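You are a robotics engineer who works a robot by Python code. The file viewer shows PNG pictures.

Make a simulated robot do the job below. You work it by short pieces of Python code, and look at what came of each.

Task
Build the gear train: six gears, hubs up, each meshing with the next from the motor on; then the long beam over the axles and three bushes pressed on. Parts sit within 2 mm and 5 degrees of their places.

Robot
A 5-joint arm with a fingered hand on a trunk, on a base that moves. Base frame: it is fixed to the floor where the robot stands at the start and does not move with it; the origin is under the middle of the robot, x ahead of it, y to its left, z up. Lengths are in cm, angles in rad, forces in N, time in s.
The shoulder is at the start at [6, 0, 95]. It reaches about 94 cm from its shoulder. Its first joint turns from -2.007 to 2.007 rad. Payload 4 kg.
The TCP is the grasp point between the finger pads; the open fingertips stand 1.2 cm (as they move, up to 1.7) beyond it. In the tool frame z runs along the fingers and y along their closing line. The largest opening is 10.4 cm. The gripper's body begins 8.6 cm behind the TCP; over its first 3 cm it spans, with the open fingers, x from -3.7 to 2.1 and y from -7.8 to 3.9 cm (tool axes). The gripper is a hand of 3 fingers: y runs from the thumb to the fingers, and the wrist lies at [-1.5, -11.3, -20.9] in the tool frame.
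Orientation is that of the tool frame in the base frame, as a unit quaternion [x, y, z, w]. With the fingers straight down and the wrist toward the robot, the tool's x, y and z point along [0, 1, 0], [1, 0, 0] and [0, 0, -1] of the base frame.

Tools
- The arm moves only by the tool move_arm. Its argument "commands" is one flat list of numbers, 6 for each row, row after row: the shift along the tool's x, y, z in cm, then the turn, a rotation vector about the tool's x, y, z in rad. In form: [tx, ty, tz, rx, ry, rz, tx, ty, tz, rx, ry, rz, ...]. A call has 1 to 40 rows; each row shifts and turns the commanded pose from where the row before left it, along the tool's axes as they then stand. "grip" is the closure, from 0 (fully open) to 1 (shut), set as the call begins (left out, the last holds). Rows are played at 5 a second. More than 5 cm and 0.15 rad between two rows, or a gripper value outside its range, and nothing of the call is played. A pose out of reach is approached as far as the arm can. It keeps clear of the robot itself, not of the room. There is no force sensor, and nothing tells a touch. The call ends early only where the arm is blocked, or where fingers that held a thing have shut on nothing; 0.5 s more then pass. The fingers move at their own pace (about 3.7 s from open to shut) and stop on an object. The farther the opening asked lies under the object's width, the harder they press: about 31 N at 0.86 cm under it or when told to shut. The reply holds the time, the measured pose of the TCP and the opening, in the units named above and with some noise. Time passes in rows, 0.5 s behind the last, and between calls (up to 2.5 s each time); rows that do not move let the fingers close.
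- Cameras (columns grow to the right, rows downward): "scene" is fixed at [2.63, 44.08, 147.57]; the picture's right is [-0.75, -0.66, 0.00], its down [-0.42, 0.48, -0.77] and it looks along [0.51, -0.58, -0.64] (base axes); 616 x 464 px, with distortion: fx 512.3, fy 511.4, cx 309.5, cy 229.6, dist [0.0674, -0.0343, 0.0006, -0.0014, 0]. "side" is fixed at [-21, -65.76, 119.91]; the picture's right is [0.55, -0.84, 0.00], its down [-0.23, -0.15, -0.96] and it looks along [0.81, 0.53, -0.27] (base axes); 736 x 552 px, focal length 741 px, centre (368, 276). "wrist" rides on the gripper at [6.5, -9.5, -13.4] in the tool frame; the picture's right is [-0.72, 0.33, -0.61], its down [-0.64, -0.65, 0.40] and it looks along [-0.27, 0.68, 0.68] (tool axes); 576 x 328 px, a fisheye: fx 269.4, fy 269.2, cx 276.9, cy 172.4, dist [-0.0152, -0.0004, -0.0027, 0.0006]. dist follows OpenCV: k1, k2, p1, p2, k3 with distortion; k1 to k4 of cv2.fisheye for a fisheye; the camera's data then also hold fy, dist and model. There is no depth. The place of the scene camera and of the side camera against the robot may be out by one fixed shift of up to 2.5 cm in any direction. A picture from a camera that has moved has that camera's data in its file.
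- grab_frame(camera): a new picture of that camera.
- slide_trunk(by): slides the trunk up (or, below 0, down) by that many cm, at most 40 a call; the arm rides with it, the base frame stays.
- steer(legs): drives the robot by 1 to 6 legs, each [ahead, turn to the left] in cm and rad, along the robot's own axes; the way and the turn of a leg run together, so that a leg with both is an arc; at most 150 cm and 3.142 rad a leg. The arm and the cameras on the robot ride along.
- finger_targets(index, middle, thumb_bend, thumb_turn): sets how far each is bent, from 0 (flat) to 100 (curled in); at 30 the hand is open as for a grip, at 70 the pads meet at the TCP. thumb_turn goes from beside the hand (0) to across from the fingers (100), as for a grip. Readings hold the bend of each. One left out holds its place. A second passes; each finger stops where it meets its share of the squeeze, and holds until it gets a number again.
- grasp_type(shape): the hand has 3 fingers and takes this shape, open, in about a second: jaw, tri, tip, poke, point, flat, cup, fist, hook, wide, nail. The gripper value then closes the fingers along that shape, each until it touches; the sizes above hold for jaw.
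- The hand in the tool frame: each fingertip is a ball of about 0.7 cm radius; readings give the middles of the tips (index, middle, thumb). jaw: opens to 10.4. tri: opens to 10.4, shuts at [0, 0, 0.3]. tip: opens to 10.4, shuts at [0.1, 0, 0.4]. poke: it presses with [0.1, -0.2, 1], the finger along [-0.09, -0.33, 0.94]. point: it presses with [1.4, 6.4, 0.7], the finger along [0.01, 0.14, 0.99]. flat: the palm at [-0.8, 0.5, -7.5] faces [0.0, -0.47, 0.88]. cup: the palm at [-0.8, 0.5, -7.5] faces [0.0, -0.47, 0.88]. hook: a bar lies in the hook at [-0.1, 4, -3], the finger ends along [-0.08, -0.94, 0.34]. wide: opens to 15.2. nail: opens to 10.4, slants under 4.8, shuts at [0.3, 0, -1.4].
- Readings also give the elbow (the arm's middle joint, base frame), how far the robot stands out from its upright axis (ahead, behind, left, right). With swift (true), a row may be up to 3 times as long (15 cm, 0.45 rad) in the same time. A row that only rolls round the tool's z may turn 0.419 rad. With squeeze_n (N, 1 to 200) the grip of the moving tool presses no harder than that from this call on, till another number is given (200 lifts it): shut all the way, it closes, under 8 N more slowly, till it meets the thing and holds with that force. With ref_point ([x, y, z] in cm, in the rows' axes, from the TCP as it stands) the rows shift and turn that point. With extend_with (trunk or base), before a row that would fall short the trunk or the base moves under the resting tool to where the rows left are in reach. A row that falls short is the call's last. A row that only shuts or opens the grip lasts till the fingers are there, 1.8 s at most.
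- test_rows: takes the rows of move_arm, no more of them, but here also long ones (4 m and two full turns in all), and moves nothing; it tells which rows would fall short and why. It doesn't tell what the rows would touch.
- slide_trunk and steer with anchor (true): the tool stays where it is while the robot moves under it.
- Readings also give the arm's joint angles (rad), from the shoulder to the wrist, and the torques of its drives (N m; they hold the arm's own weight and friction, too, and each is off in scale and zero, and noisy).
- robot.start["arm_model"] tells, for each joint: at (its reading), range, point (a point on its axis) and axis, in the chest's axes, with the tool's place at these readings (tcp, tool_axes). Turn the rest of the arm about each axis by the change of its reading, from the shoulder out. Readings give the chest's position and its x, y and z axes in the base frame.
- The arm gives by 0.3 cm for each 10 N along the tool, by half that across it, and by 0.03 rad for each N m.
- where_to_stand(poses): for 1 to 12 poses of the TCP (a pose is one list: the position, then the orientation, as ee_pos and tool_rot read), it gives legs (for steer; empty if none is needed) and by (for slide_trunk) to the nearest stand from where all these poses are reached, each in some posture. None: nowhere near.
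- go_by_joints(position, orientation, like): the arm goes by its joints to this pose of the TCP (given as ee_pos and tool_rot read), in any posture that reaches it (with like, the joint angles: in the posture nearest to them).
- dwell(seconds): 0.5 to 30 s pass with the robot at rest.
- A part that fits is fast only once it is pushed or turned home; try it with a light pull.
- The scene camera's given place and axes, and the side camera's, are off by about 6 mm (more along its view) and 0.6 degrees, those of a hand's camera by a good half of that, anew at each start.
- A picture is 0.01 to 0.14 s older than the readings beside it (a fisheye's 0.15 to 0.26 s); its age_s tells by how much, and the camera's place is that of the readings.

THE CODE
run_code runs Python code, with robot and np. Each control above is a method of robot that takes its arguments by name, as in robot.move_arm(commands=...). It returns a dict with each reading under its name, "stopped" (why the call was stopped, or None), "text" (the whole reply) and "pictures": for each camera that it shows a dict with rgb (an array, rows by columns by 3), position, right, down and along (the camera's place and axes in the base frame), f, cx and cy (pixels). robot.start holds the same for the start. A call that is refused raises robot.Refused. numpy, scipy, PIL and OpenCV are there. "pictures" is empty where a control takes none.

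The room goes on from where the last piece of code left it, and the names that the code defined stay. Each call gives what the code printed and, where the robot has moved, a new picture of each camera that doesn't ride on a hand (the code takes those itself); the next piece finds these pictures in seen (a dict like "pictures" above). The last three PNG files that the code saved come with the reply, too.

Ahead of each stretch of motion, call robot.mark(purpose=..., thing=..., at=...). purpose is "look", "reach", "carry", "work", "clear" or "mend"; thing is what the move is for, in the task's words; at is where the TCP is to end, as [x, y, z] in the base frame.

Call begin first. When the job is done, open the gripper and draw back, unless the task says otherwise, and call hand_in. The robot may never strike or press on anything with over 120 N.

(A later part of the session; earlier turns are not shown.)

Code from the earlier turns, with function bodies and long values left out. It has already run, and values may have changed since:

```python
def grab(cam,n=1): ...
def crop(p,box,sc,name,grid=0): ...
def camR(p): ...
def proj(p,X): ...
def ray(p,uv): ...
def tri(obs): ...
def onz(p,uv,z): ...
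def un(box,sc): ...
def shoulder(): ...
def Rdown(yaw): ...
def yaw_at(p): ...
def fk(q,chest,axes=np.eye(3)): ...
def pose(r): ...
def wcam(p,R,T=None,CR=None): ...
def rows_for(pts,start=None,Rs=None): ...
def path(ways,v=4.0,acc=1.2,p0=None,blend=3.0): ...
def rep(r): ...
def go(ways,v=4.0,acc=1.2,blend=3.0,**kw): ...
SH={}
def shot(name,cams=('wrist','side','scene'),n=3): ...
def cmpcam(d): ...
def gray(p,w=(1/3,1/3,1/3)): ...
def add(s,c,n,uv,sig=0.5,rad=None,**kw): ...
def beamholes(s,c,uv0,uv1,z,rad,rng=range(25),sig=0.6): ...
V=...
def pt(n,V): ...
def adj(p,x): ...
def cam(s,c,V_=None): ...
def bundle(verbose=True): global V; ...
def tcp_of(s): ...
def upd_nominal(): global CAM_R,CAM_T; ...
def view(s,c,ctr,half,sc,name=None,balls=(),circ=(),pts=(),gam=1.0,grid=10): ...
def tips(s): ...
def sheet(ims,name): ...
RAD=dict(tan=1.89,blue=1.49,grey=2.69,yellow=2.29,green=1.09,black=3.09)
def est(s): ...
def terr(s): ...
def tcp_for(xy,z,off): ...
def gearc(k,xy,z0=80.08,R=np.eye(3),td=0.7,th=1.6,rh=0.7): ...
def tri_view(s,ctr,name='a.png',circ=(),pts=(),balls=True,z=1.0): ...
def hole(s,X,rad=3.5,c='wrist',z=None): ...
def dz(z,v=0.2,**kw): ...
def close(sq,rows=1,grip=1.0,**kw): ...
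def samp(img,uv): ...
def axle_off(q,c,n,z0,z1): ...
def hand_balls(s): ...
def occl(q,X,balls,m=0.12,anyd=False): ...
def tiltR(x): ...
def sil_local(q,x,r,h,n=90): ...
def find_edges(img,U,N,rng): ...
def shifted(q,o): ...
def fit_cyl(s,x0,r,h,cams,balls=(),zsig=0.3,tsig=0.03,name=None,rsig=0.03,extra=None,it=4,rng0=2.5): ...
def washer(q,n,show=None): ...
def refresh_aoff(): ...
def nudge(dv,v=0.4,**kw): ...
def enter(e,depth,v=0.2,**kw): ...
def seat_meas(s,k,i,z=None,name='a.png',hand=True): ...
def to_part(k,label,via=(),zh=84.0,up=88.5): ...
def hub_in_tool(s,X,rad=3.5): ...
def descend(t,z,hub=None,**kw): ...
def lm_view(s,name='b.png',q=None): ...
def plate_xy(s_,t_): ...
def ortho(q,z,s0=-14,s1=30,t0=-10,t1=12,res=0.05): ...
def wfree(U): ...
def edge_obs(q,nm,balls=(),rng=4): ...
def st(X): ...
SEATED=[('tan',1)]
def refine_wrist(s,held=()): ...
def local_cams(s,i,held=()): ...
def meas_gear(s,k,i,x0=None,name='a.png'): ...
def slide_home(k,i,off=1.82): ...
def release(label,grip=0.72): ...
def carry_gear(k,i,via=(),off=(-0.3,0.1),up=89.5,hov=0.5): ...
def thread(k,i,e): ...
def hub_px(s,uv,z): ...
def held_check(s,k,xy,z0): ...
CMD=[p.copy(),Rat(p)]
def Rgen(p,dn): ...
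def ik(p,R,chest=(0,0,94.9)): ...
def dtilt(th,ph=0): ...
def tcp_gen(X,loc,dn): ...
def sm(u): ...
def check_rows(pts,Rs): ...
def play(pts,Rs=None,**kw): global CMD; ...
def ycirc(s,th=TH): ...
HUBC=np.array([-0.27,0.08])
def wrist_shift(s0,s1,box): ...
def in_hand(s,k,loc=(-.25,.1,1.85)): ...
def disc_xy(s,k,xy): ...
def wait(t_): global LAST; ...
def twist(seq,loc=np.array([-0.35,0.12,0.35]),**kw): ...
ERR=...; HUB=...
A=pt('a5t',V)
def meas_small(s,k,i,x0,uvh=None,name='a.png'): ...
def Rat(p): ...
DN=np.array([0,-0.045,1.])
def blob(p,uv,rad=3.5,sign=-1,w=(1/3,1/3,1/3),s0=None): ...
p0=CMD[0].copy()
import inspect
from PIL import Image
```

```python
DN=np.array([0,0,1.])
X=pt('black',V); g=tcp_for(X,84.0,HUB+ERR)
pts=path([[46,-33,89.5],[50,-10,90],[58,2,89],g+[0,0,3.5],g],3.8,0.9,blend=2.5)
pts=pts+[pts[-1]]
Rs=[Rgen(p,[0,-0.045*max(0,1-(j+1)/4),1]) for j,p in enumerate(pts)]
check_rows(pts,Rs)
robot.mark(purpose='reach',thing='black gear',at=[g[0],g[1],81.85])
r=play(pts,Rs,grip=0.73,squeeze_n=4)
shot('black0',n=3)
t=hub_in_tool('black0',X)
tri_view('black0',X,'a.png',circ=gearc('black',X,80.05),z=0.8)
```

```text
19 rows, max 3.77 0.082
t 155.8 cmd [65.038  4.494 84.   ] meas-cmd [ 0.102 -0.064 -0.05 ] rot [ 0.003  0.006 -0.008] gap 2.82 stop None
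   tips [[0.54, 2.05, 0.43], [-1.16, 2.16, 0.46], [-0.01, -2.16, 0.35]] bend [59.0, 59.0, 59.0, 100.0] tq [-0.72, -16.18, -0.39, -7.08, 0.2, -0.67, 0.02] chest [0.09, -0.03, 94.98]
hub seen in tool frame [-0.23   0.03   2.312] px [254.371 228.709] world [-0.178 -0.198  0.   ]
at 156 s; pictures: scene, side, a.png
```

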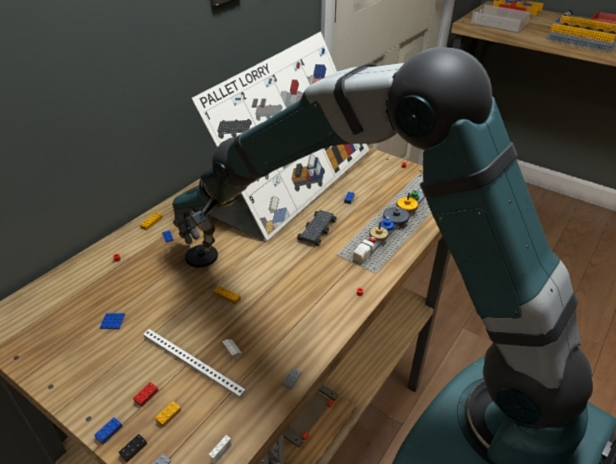

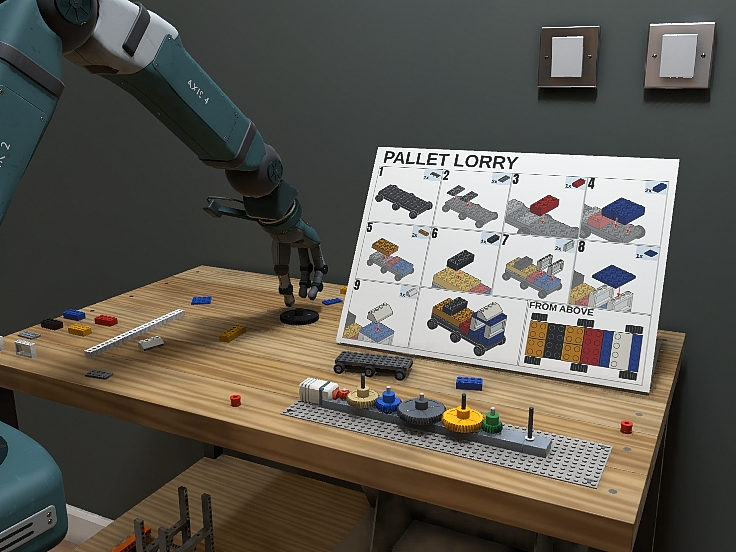

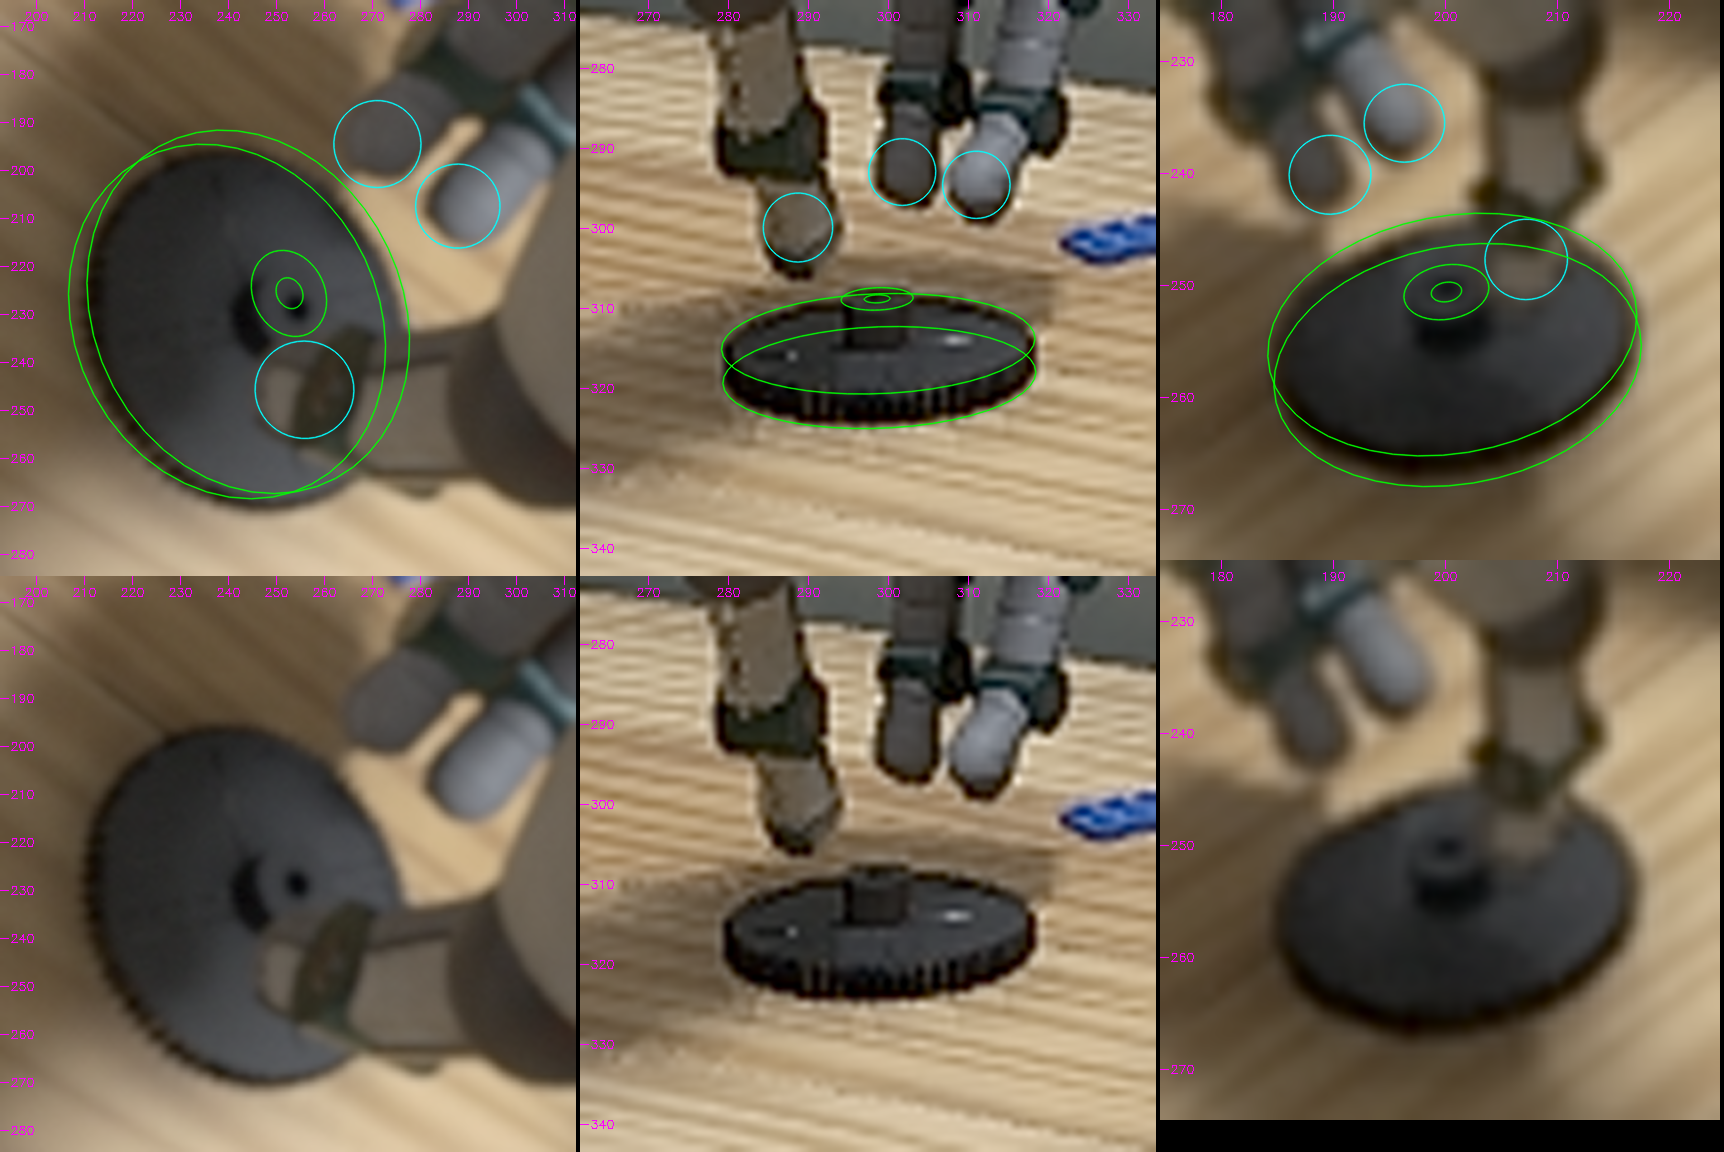

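```python
r=descend(t,81.83)
shot('black1',n=3)
t1=hub_in_tool('black1',X)
tri_view('black1',X,'a.png',circ=gearc('black',X,80.05),z=0.8)
```

```text
t 157.2 cmd [64.986  4.531 81.83 ] meas-cmd [ 0.144 -0.201  0.14 ] rot [ 0.004  0.004 -0.009] gap 2.82 stop None
   tips [[0.54, 2.05, 0.43], [-1.16, 2.16, 0.46], [-0.01, -2.16, 0.35]] bend [60.0, 59.0, 59.0, 100.0] tq [-1.54, -13.78, -0.54, -5.72, 0.19, -0.3, 0.04] chest [0.07, -0.04, 94.99]
hub seen in tool frame [-0.214  0.033  0.142] px [271.694 220.746] world [-0.027 -0.087  0.   ]
at 157 s; pictures: scene, side, a.png
```

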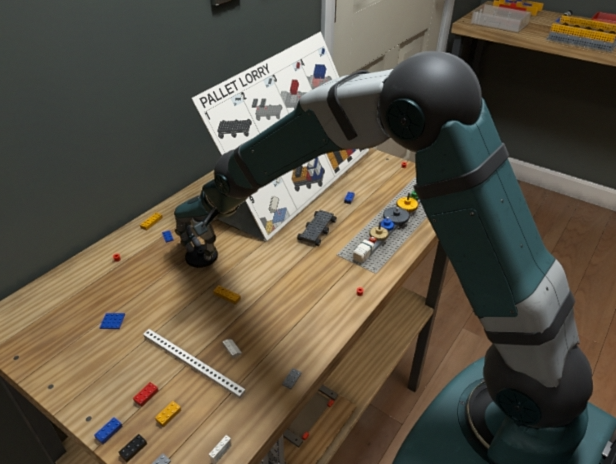

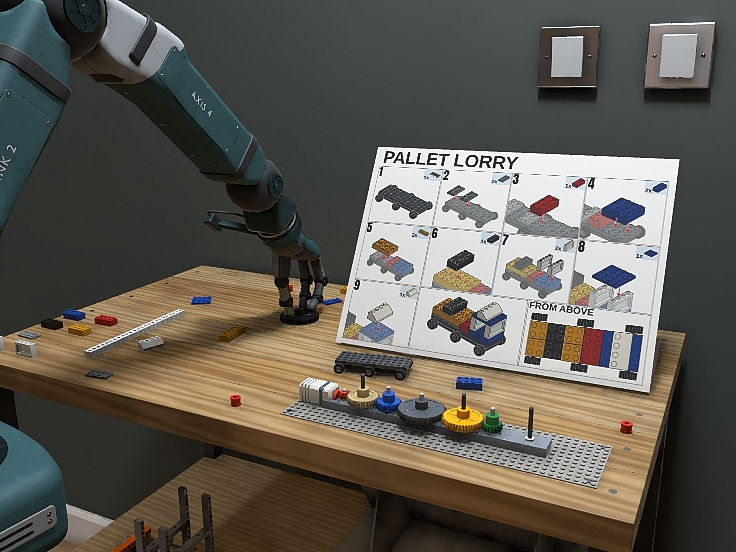

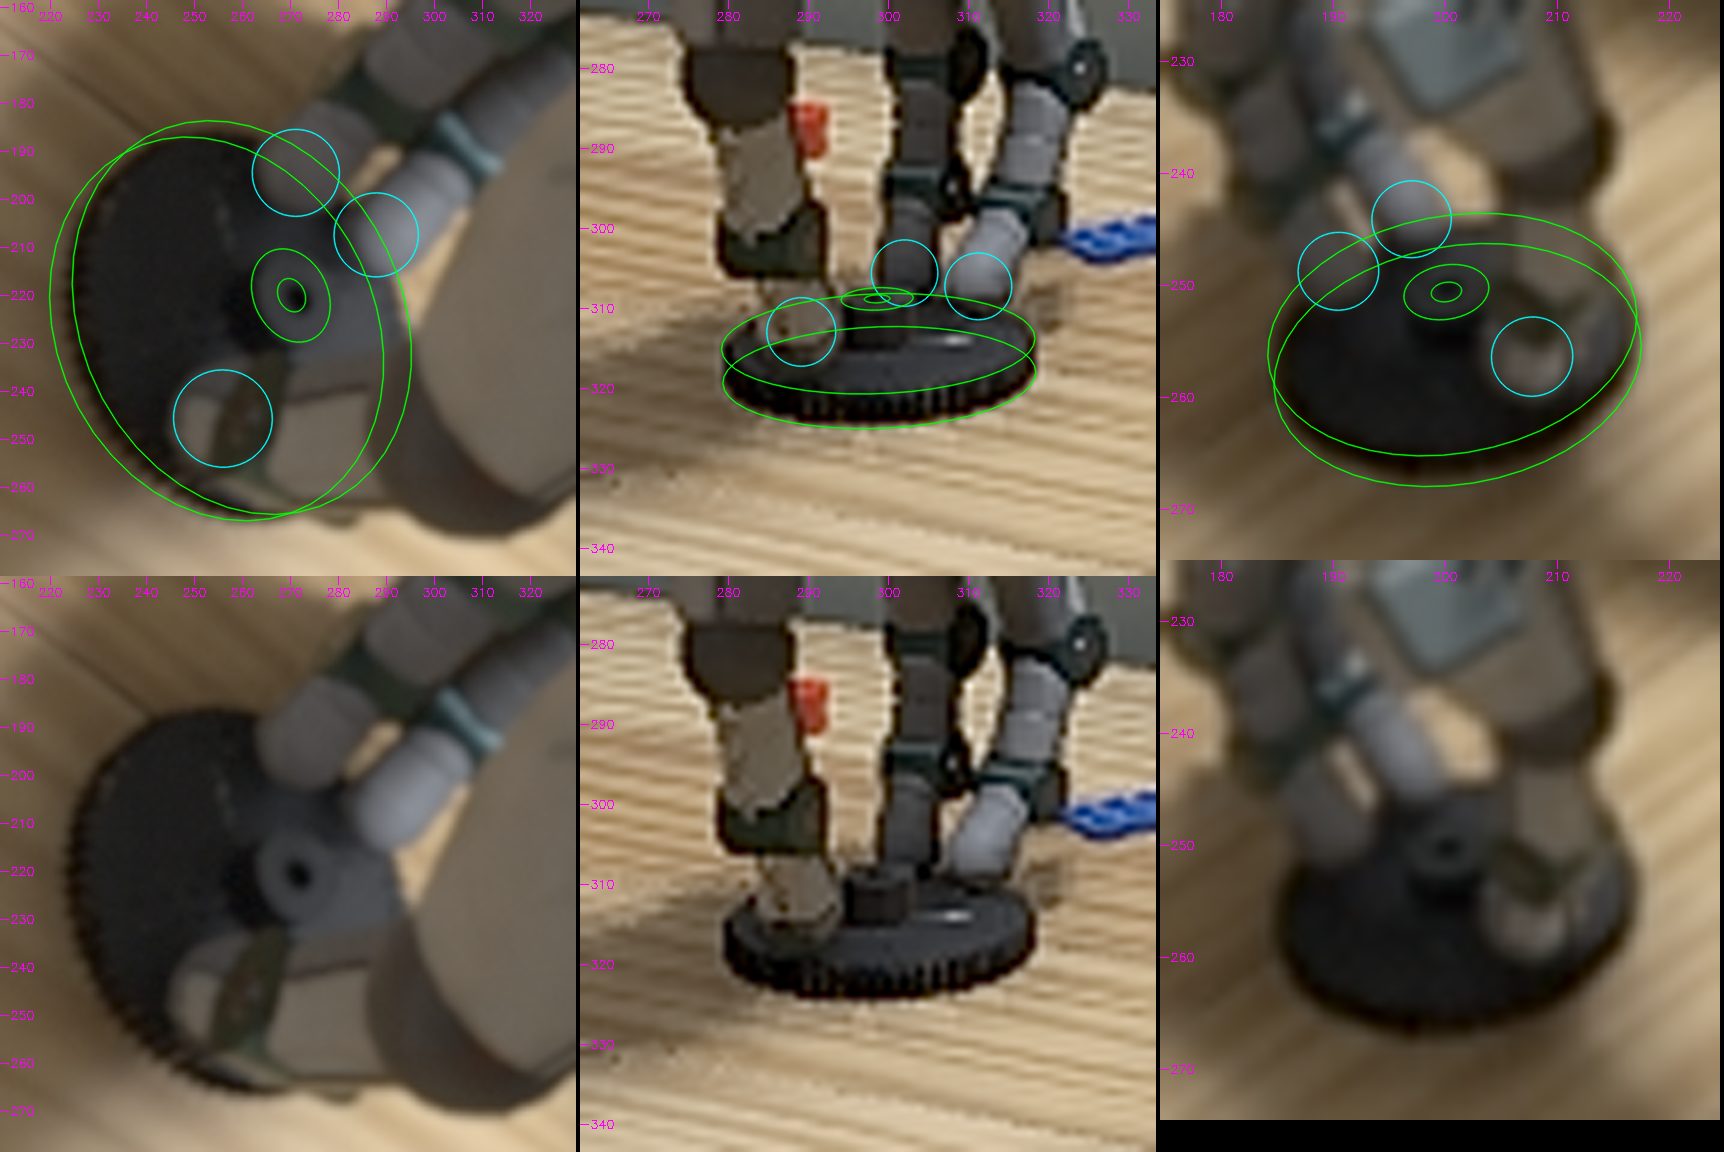

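```python
r=close(7,6); r=wait(0.8)
shot('black2',n=2)
if 0.3<r['finger_gap']<1.3:
    A=pt('a6t',V); g6=tcp_for(A,A[2]+1.84+0.5,np.array([-0.4,0.15]))
    robot.mark(purpose='carry',thing='black gear',at=[g6[0],g6[1],83.3])
    p=CMD[0].copy(); r=play([p+[0,0,z] for z in(0.1,0.3,0.6,1.0,1.4,1.6)])
    shot('black3',n=3); held_check('black3','black',X,CMD[0][2]-1.85)
tri_view(list(SH)[-1],X+[0,0,1],'a.png',z=0.8)
```

```text
t 159.8 cmd [64.986  4.531 81.83 ] meas-cmd [ 0.154 -0.211  0.13 ] rot [ 0.003  0.003 -0.009] gap 0.58 stop None
   tips [[0.55, 0.87, 0.41], [-1.12, 1.05, 0.36], [-0.07, -1.18, 0.28]] bend [68.0, 68.0, 67.0, 100.0] tq [-0.8, -14.03, -0.37, -5.49, 0.16, -0.1, -0.03] chest [0.07, -0.03, 94.98]
t 160.6 cmd [64.986  4.531 81.83 ] meas-cmd [ 0.144 -0.211  0.13 ] rot [ 0.003  0.003 -0.009] gap 0.58 stop None
   tips [[0.55, 0.87, 0.41], [-1.12, 1.05, 0.36], [-0.07, -1.18, 0.28]] bend [68.0, 68.0, 67.0, 100.0] tq [-0.74, -14.02, -0.57, -5.53, 0.18, -0.07, -0.02] chest [0.07, -0.03, 94.98]
t 162.3 cmd [64.986  4.531 83.43 ] meas-cmd [ 0.124 -0.081 -0.09 ] rot [ 0.003  0.006 -0.006] gap 0.57 stop None
   tips [[0.52, 1.03, 0.41], [-1.05, 0.84, 0.44], [-0.07, -1.18, 0.28]] bend [68.0, 68.0, 67.0, 100.0] tq [-1.11, -15.83, -0.62, -7.28, 0.17, -0.58, 0.04] chest [0.03, 0.04, 94.85]
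held [-0.51   0.201  1.911] tilt [0.016 0.044]
at 162 s; pictures: scene, side, b.png, a.png
```

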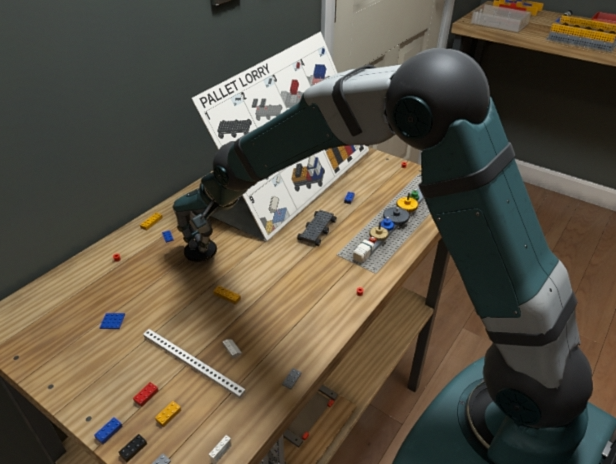

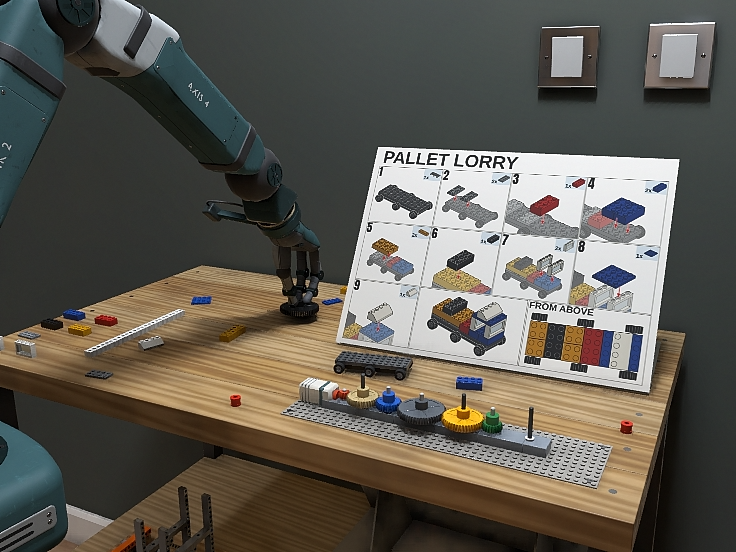

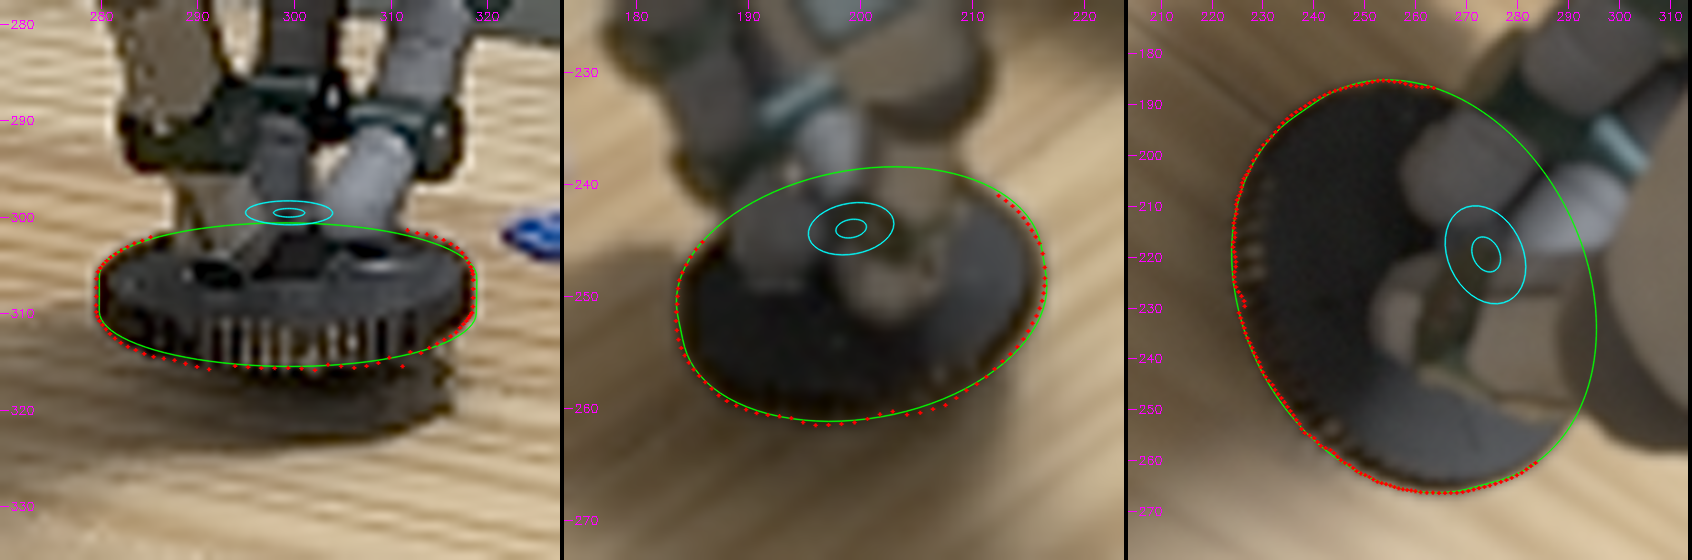

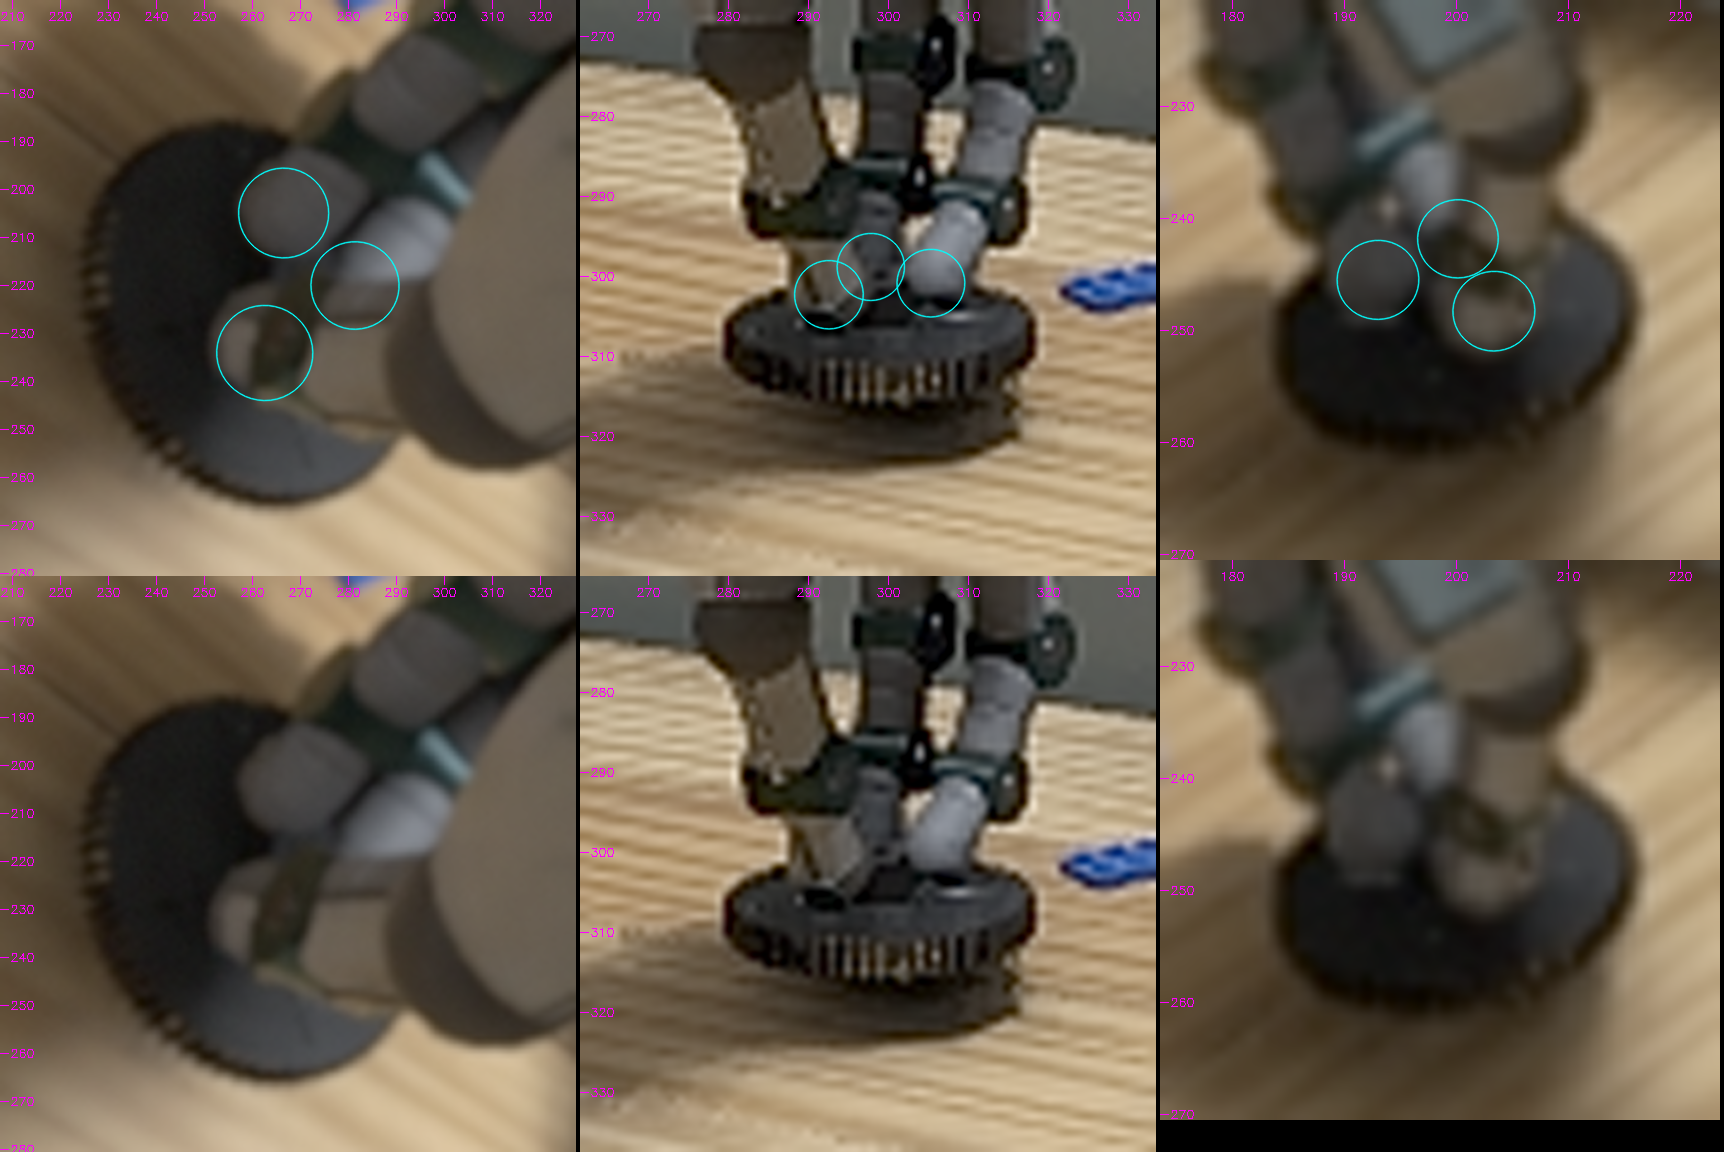

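```python
g6=tcp_for(A,A[2]+1.9+0.5,np.array([-0.45,0.18]))
pts=path([[62,3.5,84.8],[56,1,85],[49,-8,85.6],[49,-22,87],[48.5,-35,88.2],g6+[0.3,0.3,1.0],g6],3.0,0.6,blend=3.0)
pts+=[pts[-1]]
check_rows(pts,None)
r=play(pts)
shot('black4',n=3); e=meas_gear('black4','black',6)
tri_view('black4',A+[0,0,.5],'b.png',z=0.7)
```

```text
25 rows, max 2.88 0.063
t 167.5 cmd [ 45.24  -41.026  87.227] meas-cmd [-0.2   -0.034 -0.067] rot [ 0.004  0.006 -0.   ] gap 0.49 stop None
   tips [[0.52, 0.88, 0.33], [-1.05, 0.84, 0.44], [-0.07, -1.18, 0.28]] bend [68.0, 69.0, 68.0, 100.0] tq [-0.59, -14.24, -0.44, -7.32, 0.19, -0.68, -0.01] chest [0.02, 0.03, 94.85]
wrist fix [-0.046 -0.071 -0.027  0.     0.001 -0.001]
('side', 'scene') [0.001 0.107 0.522] [-0.007  0.009  0.018 -0.02 ] [0.032 0.016 0.019]
('wrist', 'side') [0.015 0.082 0.563] [ 0.007 -0.001 -0.042  0.009] [0.008 0.014 0.015]
('wrist', 'side', 'scene') [0.016 0.083 0.55 ] [ 0.002  0.001 -0.044  0.01  -0.006] [0.008 0.013 0.013]
in cmd tool frame [-0.382  0.129  1.85 ]
at 168 s; pictures: scene, side, a.png, b.png
```

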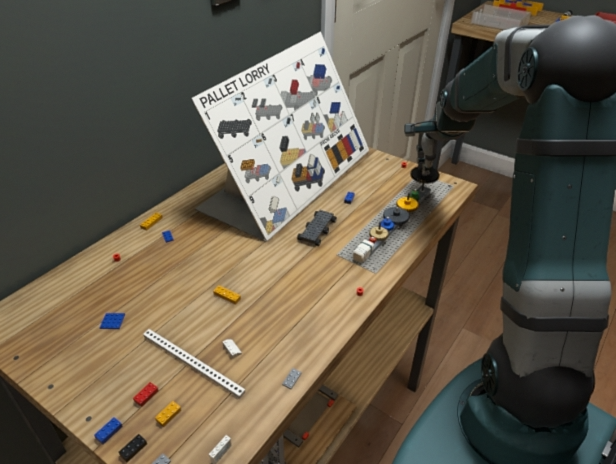

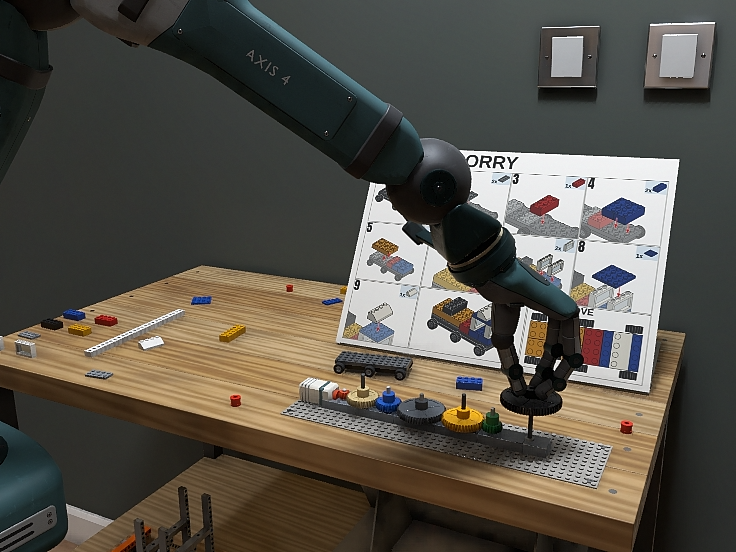

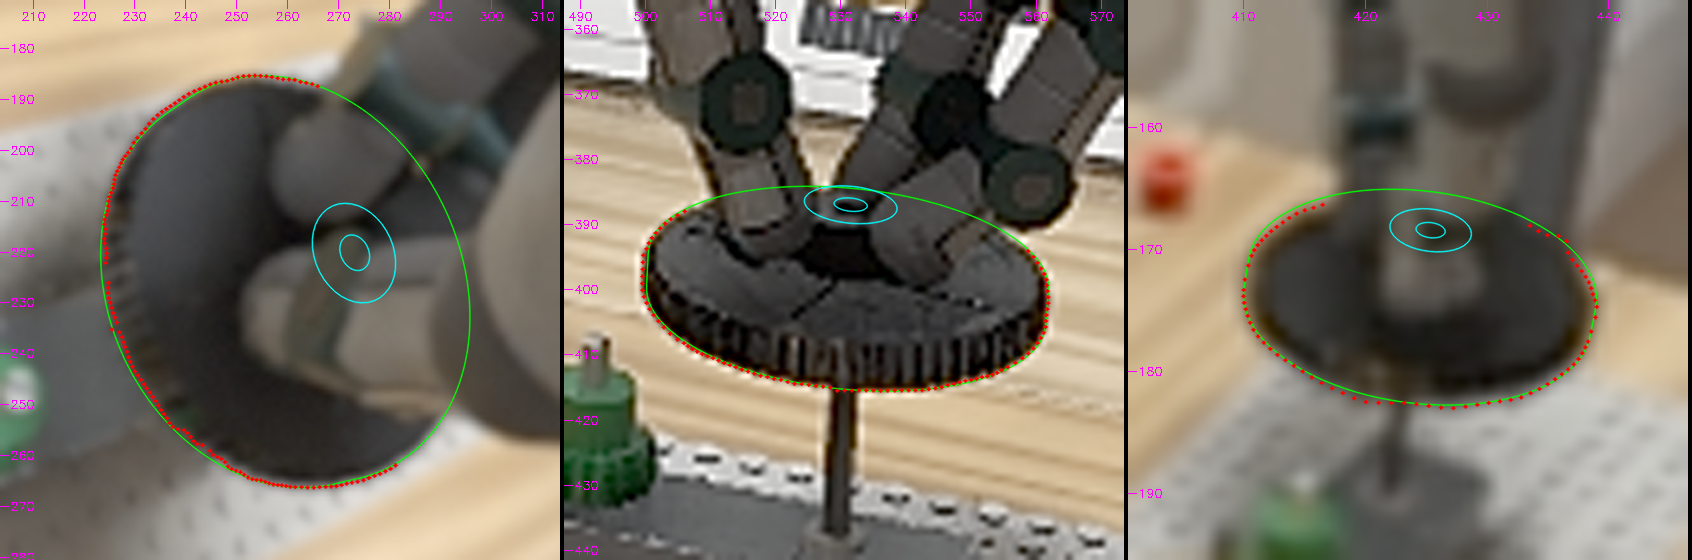

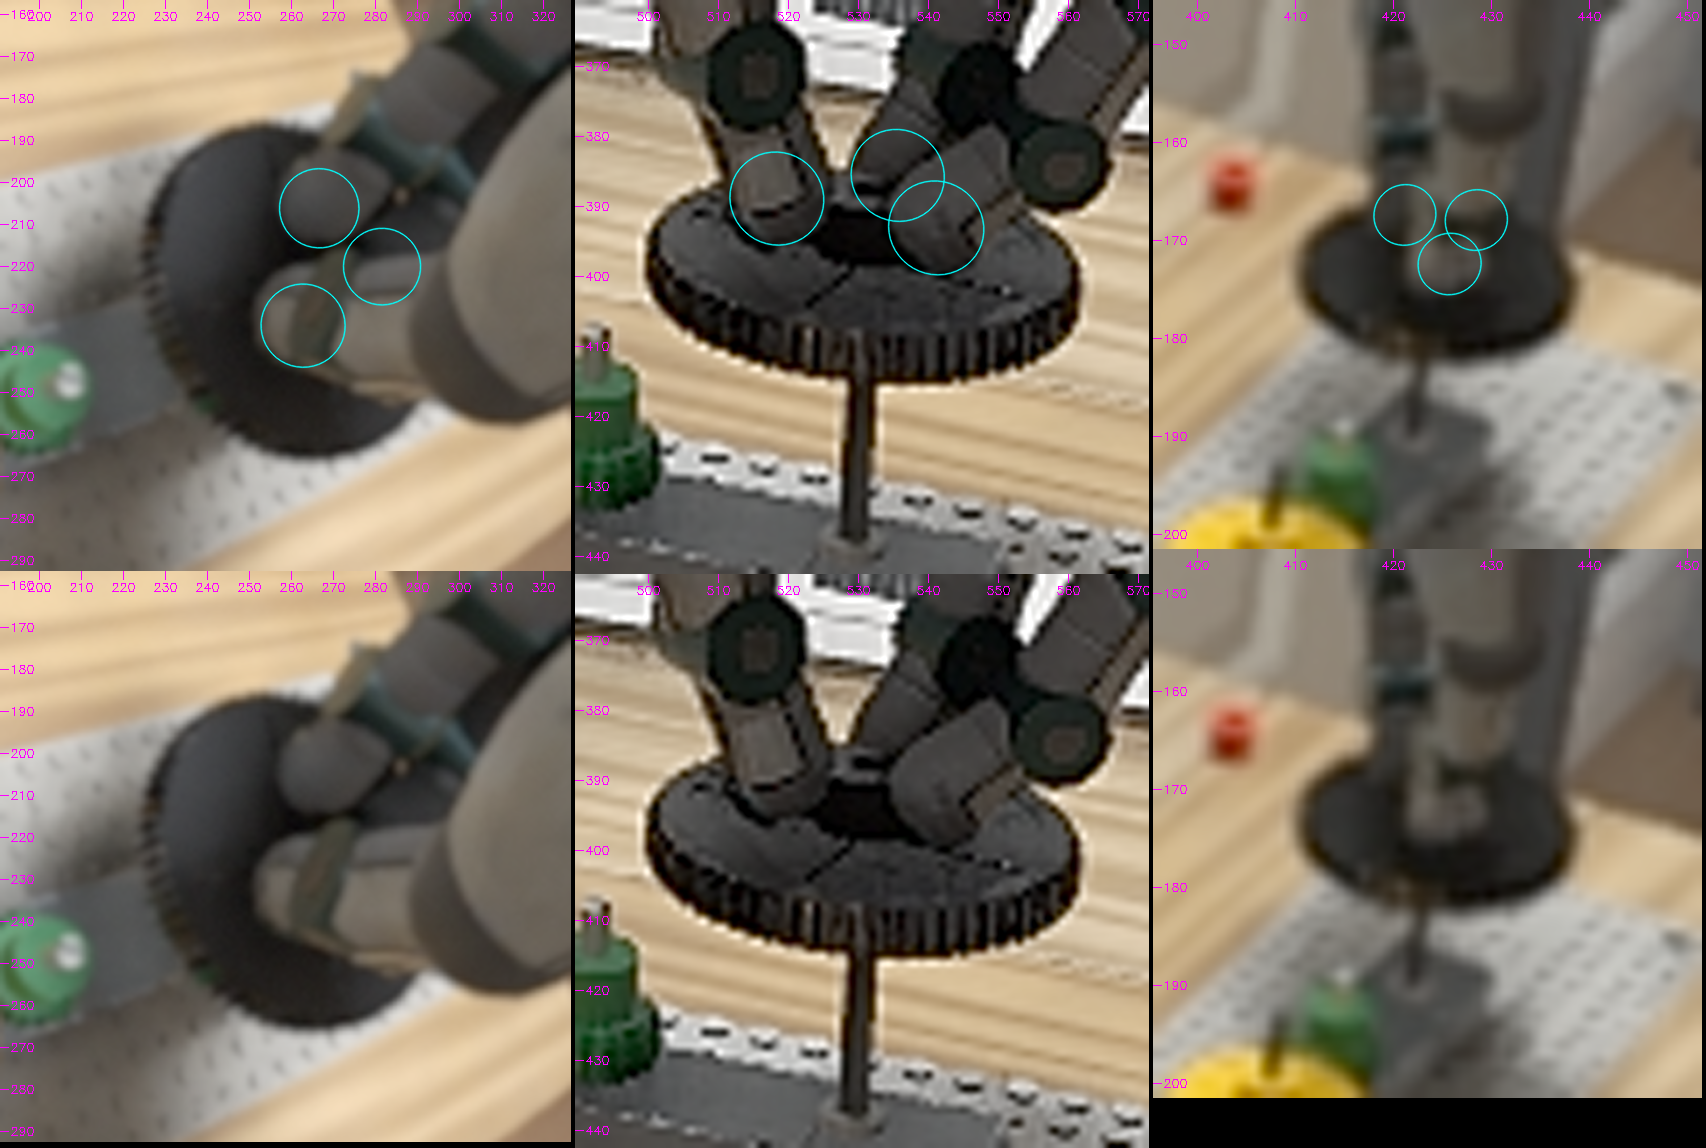

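```python
e=thread('black',6,e)
print(e)
```

```text
t 168.6 cmd [ 45.226 -41.101  86.877] meas-cmd [-0.086 -0.119 -0.047] rot [ 0.003  0.008 -0.001] gap 0.49 stop None
   tips [[0.52, 0.88, 0.33], [-1.05, 0.84, 0.44], [-0.07, -1.18, 0.28]] bend [68.0, 69.0, 68.0, 100.0] tq [-1.23, -14.85, -0.58, -7.26, 0.19, -0.66, 0.05] chest [0.02, 0.03, 94.85]
wrist fix [ 0.003 -0.06   0.102 -0.    -0.    -0.001]
('side', 'scene') [-0.064 -0.032  0.148] [-0.007  0.009  0.018 -0.025] [0.031 0.015 0.019]
('wrist', 'side') [-0.056 -0.069  0.206] [ 0.004 -0.009 -0.047  0.006] [0.008 0.014 0.015]
('wrist', 'side', 'scene') [-0.057 -0.061  0.186] [-0.001 -0.004 -0.049  0.009 -0.012] [0.008 0.013 0.014]
in cmd tool frame [-0.473  0.142  1.864]
t 169.9 cmd [ 45.266 -41.058  86.141] meas-cmd [-0.186 -0.022  0.039] rot [ 0.002  0.005 -0.   ] gap 0.49 stop None
   tips [[0.52, 0.88, 0.33], [-1.05, 0.84, 0.44], [-0.07, -1.18, 0.28]] bend [68.0, 69.0, 68.0, 100.0] tq [-0.9, -14.53, -0.48, -7.23, 0.18, -0.66, 0.03] chest [0.02, 0.03, 94.85]
wrist fix [-0.045 -0.117  0.036 -0.001  0.    -0.001]
('side', 'scene') [-0.002  0.022 -0.563] [-0.008  0.012  0.018 -0.021] [0.031 0.016 0.02 ]
('wrist', 'side') [-0.007 -0.01  -0.522] [ 0.001  0.004 -0.041  0.011] [0.008 0.013 0.014]
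('wrist', 'side', 'scene') [-0.005 -0.003 -0.535] [-0.002  0.007 -0.042  0.013 -0.013] [0.008 0.013 0.013]
in cmd tool frame [-0.453  0.138  1.849]
[-0.005 -0.003 -0.535]
at 170 s; pictures: scene, side, a.png
```

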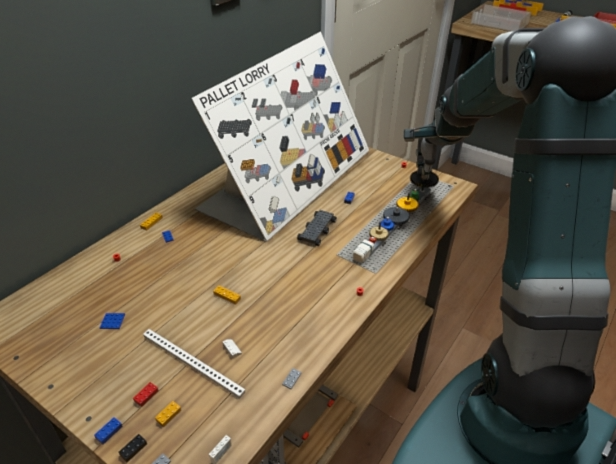

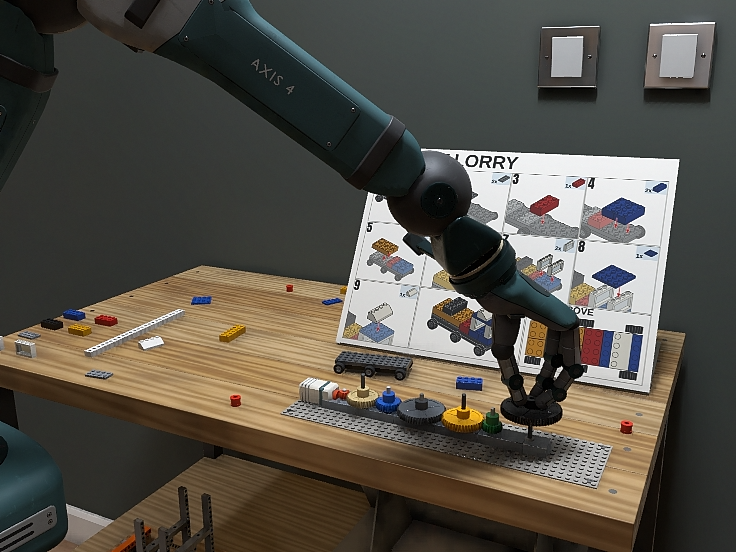

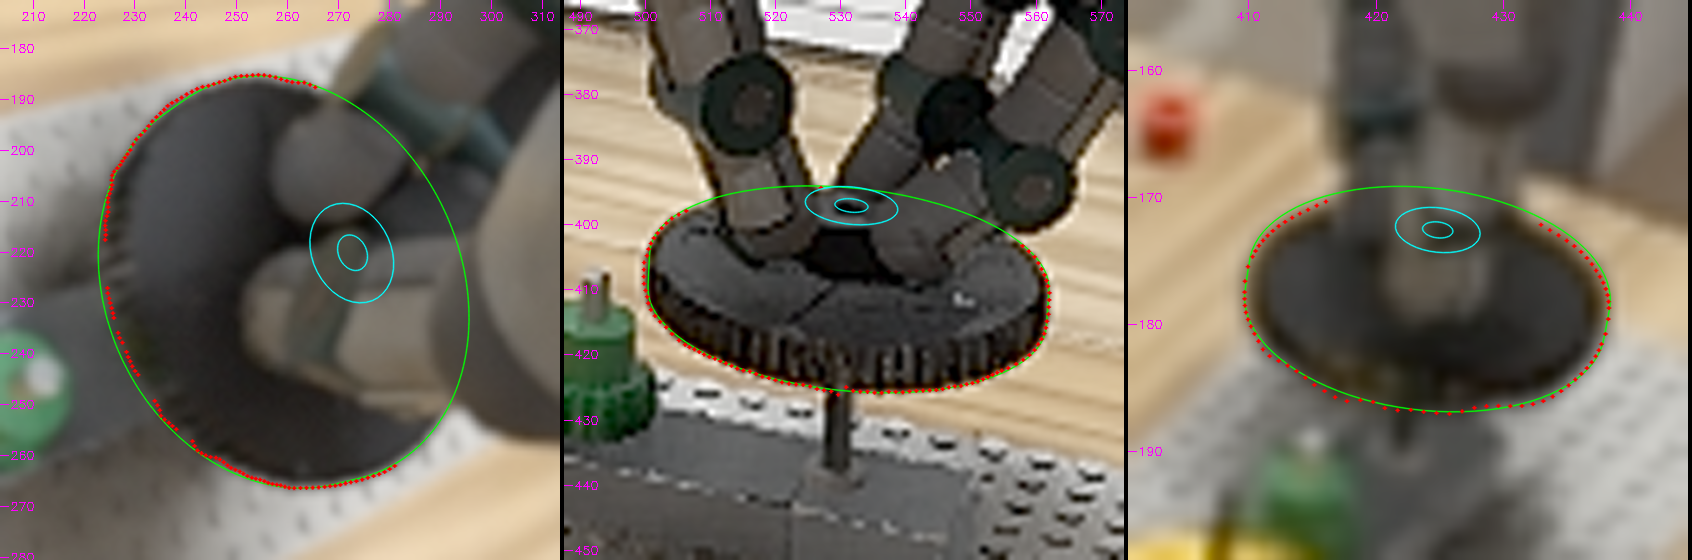

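```python
h=slide_home('black',6,off=1.85)
print(h)
```

```text
t 172.3 cmd [ 45.266 -41.058  83.709] meas-cmd [-0.236 -0.042  0.071] rot [ 0.002  0.005 -0.   ] gap 0.49 stop None
   tips [[0.52, 0.88, 0.33], [-1.05, 0.84, 0.44], [-0.07, -1.18, 0.28]] bend [68.0, 69.0, 68.0, 100.0] tq [-0.95, -14.45, -0.6, -7.3, 0.18, -0.68, 0.02] chest [0.02, 0.03, 94.85]
above washer [-0.012  0.008  0.393] tilt [-0.011  0.005]
t 173.6 cmd [ 45.266 -41.058  83.336] meas-cmd [-0.186 -0.162  0.034] rot [ 0.002  0.005 -0.002] gap 0.49 stop None
   tips [[0.52, 0.88, 0.33], [-1.05, 0.84, 0.44], [-0.07, -1.18, 0.28]] bend [69.0, 69.0, 68.0, 100.0] tq [-1.16, -13.86, -0.64, -5.97, 0.19, -0.5, 0.05] chest [0.01, 0.04, 94.86]
above washer [-0.001 -0.02   0.103] tilt [-0.012  0.005]
0.10345228458047018
at 174 s; pictures: scene, side, a.png, b.png
```

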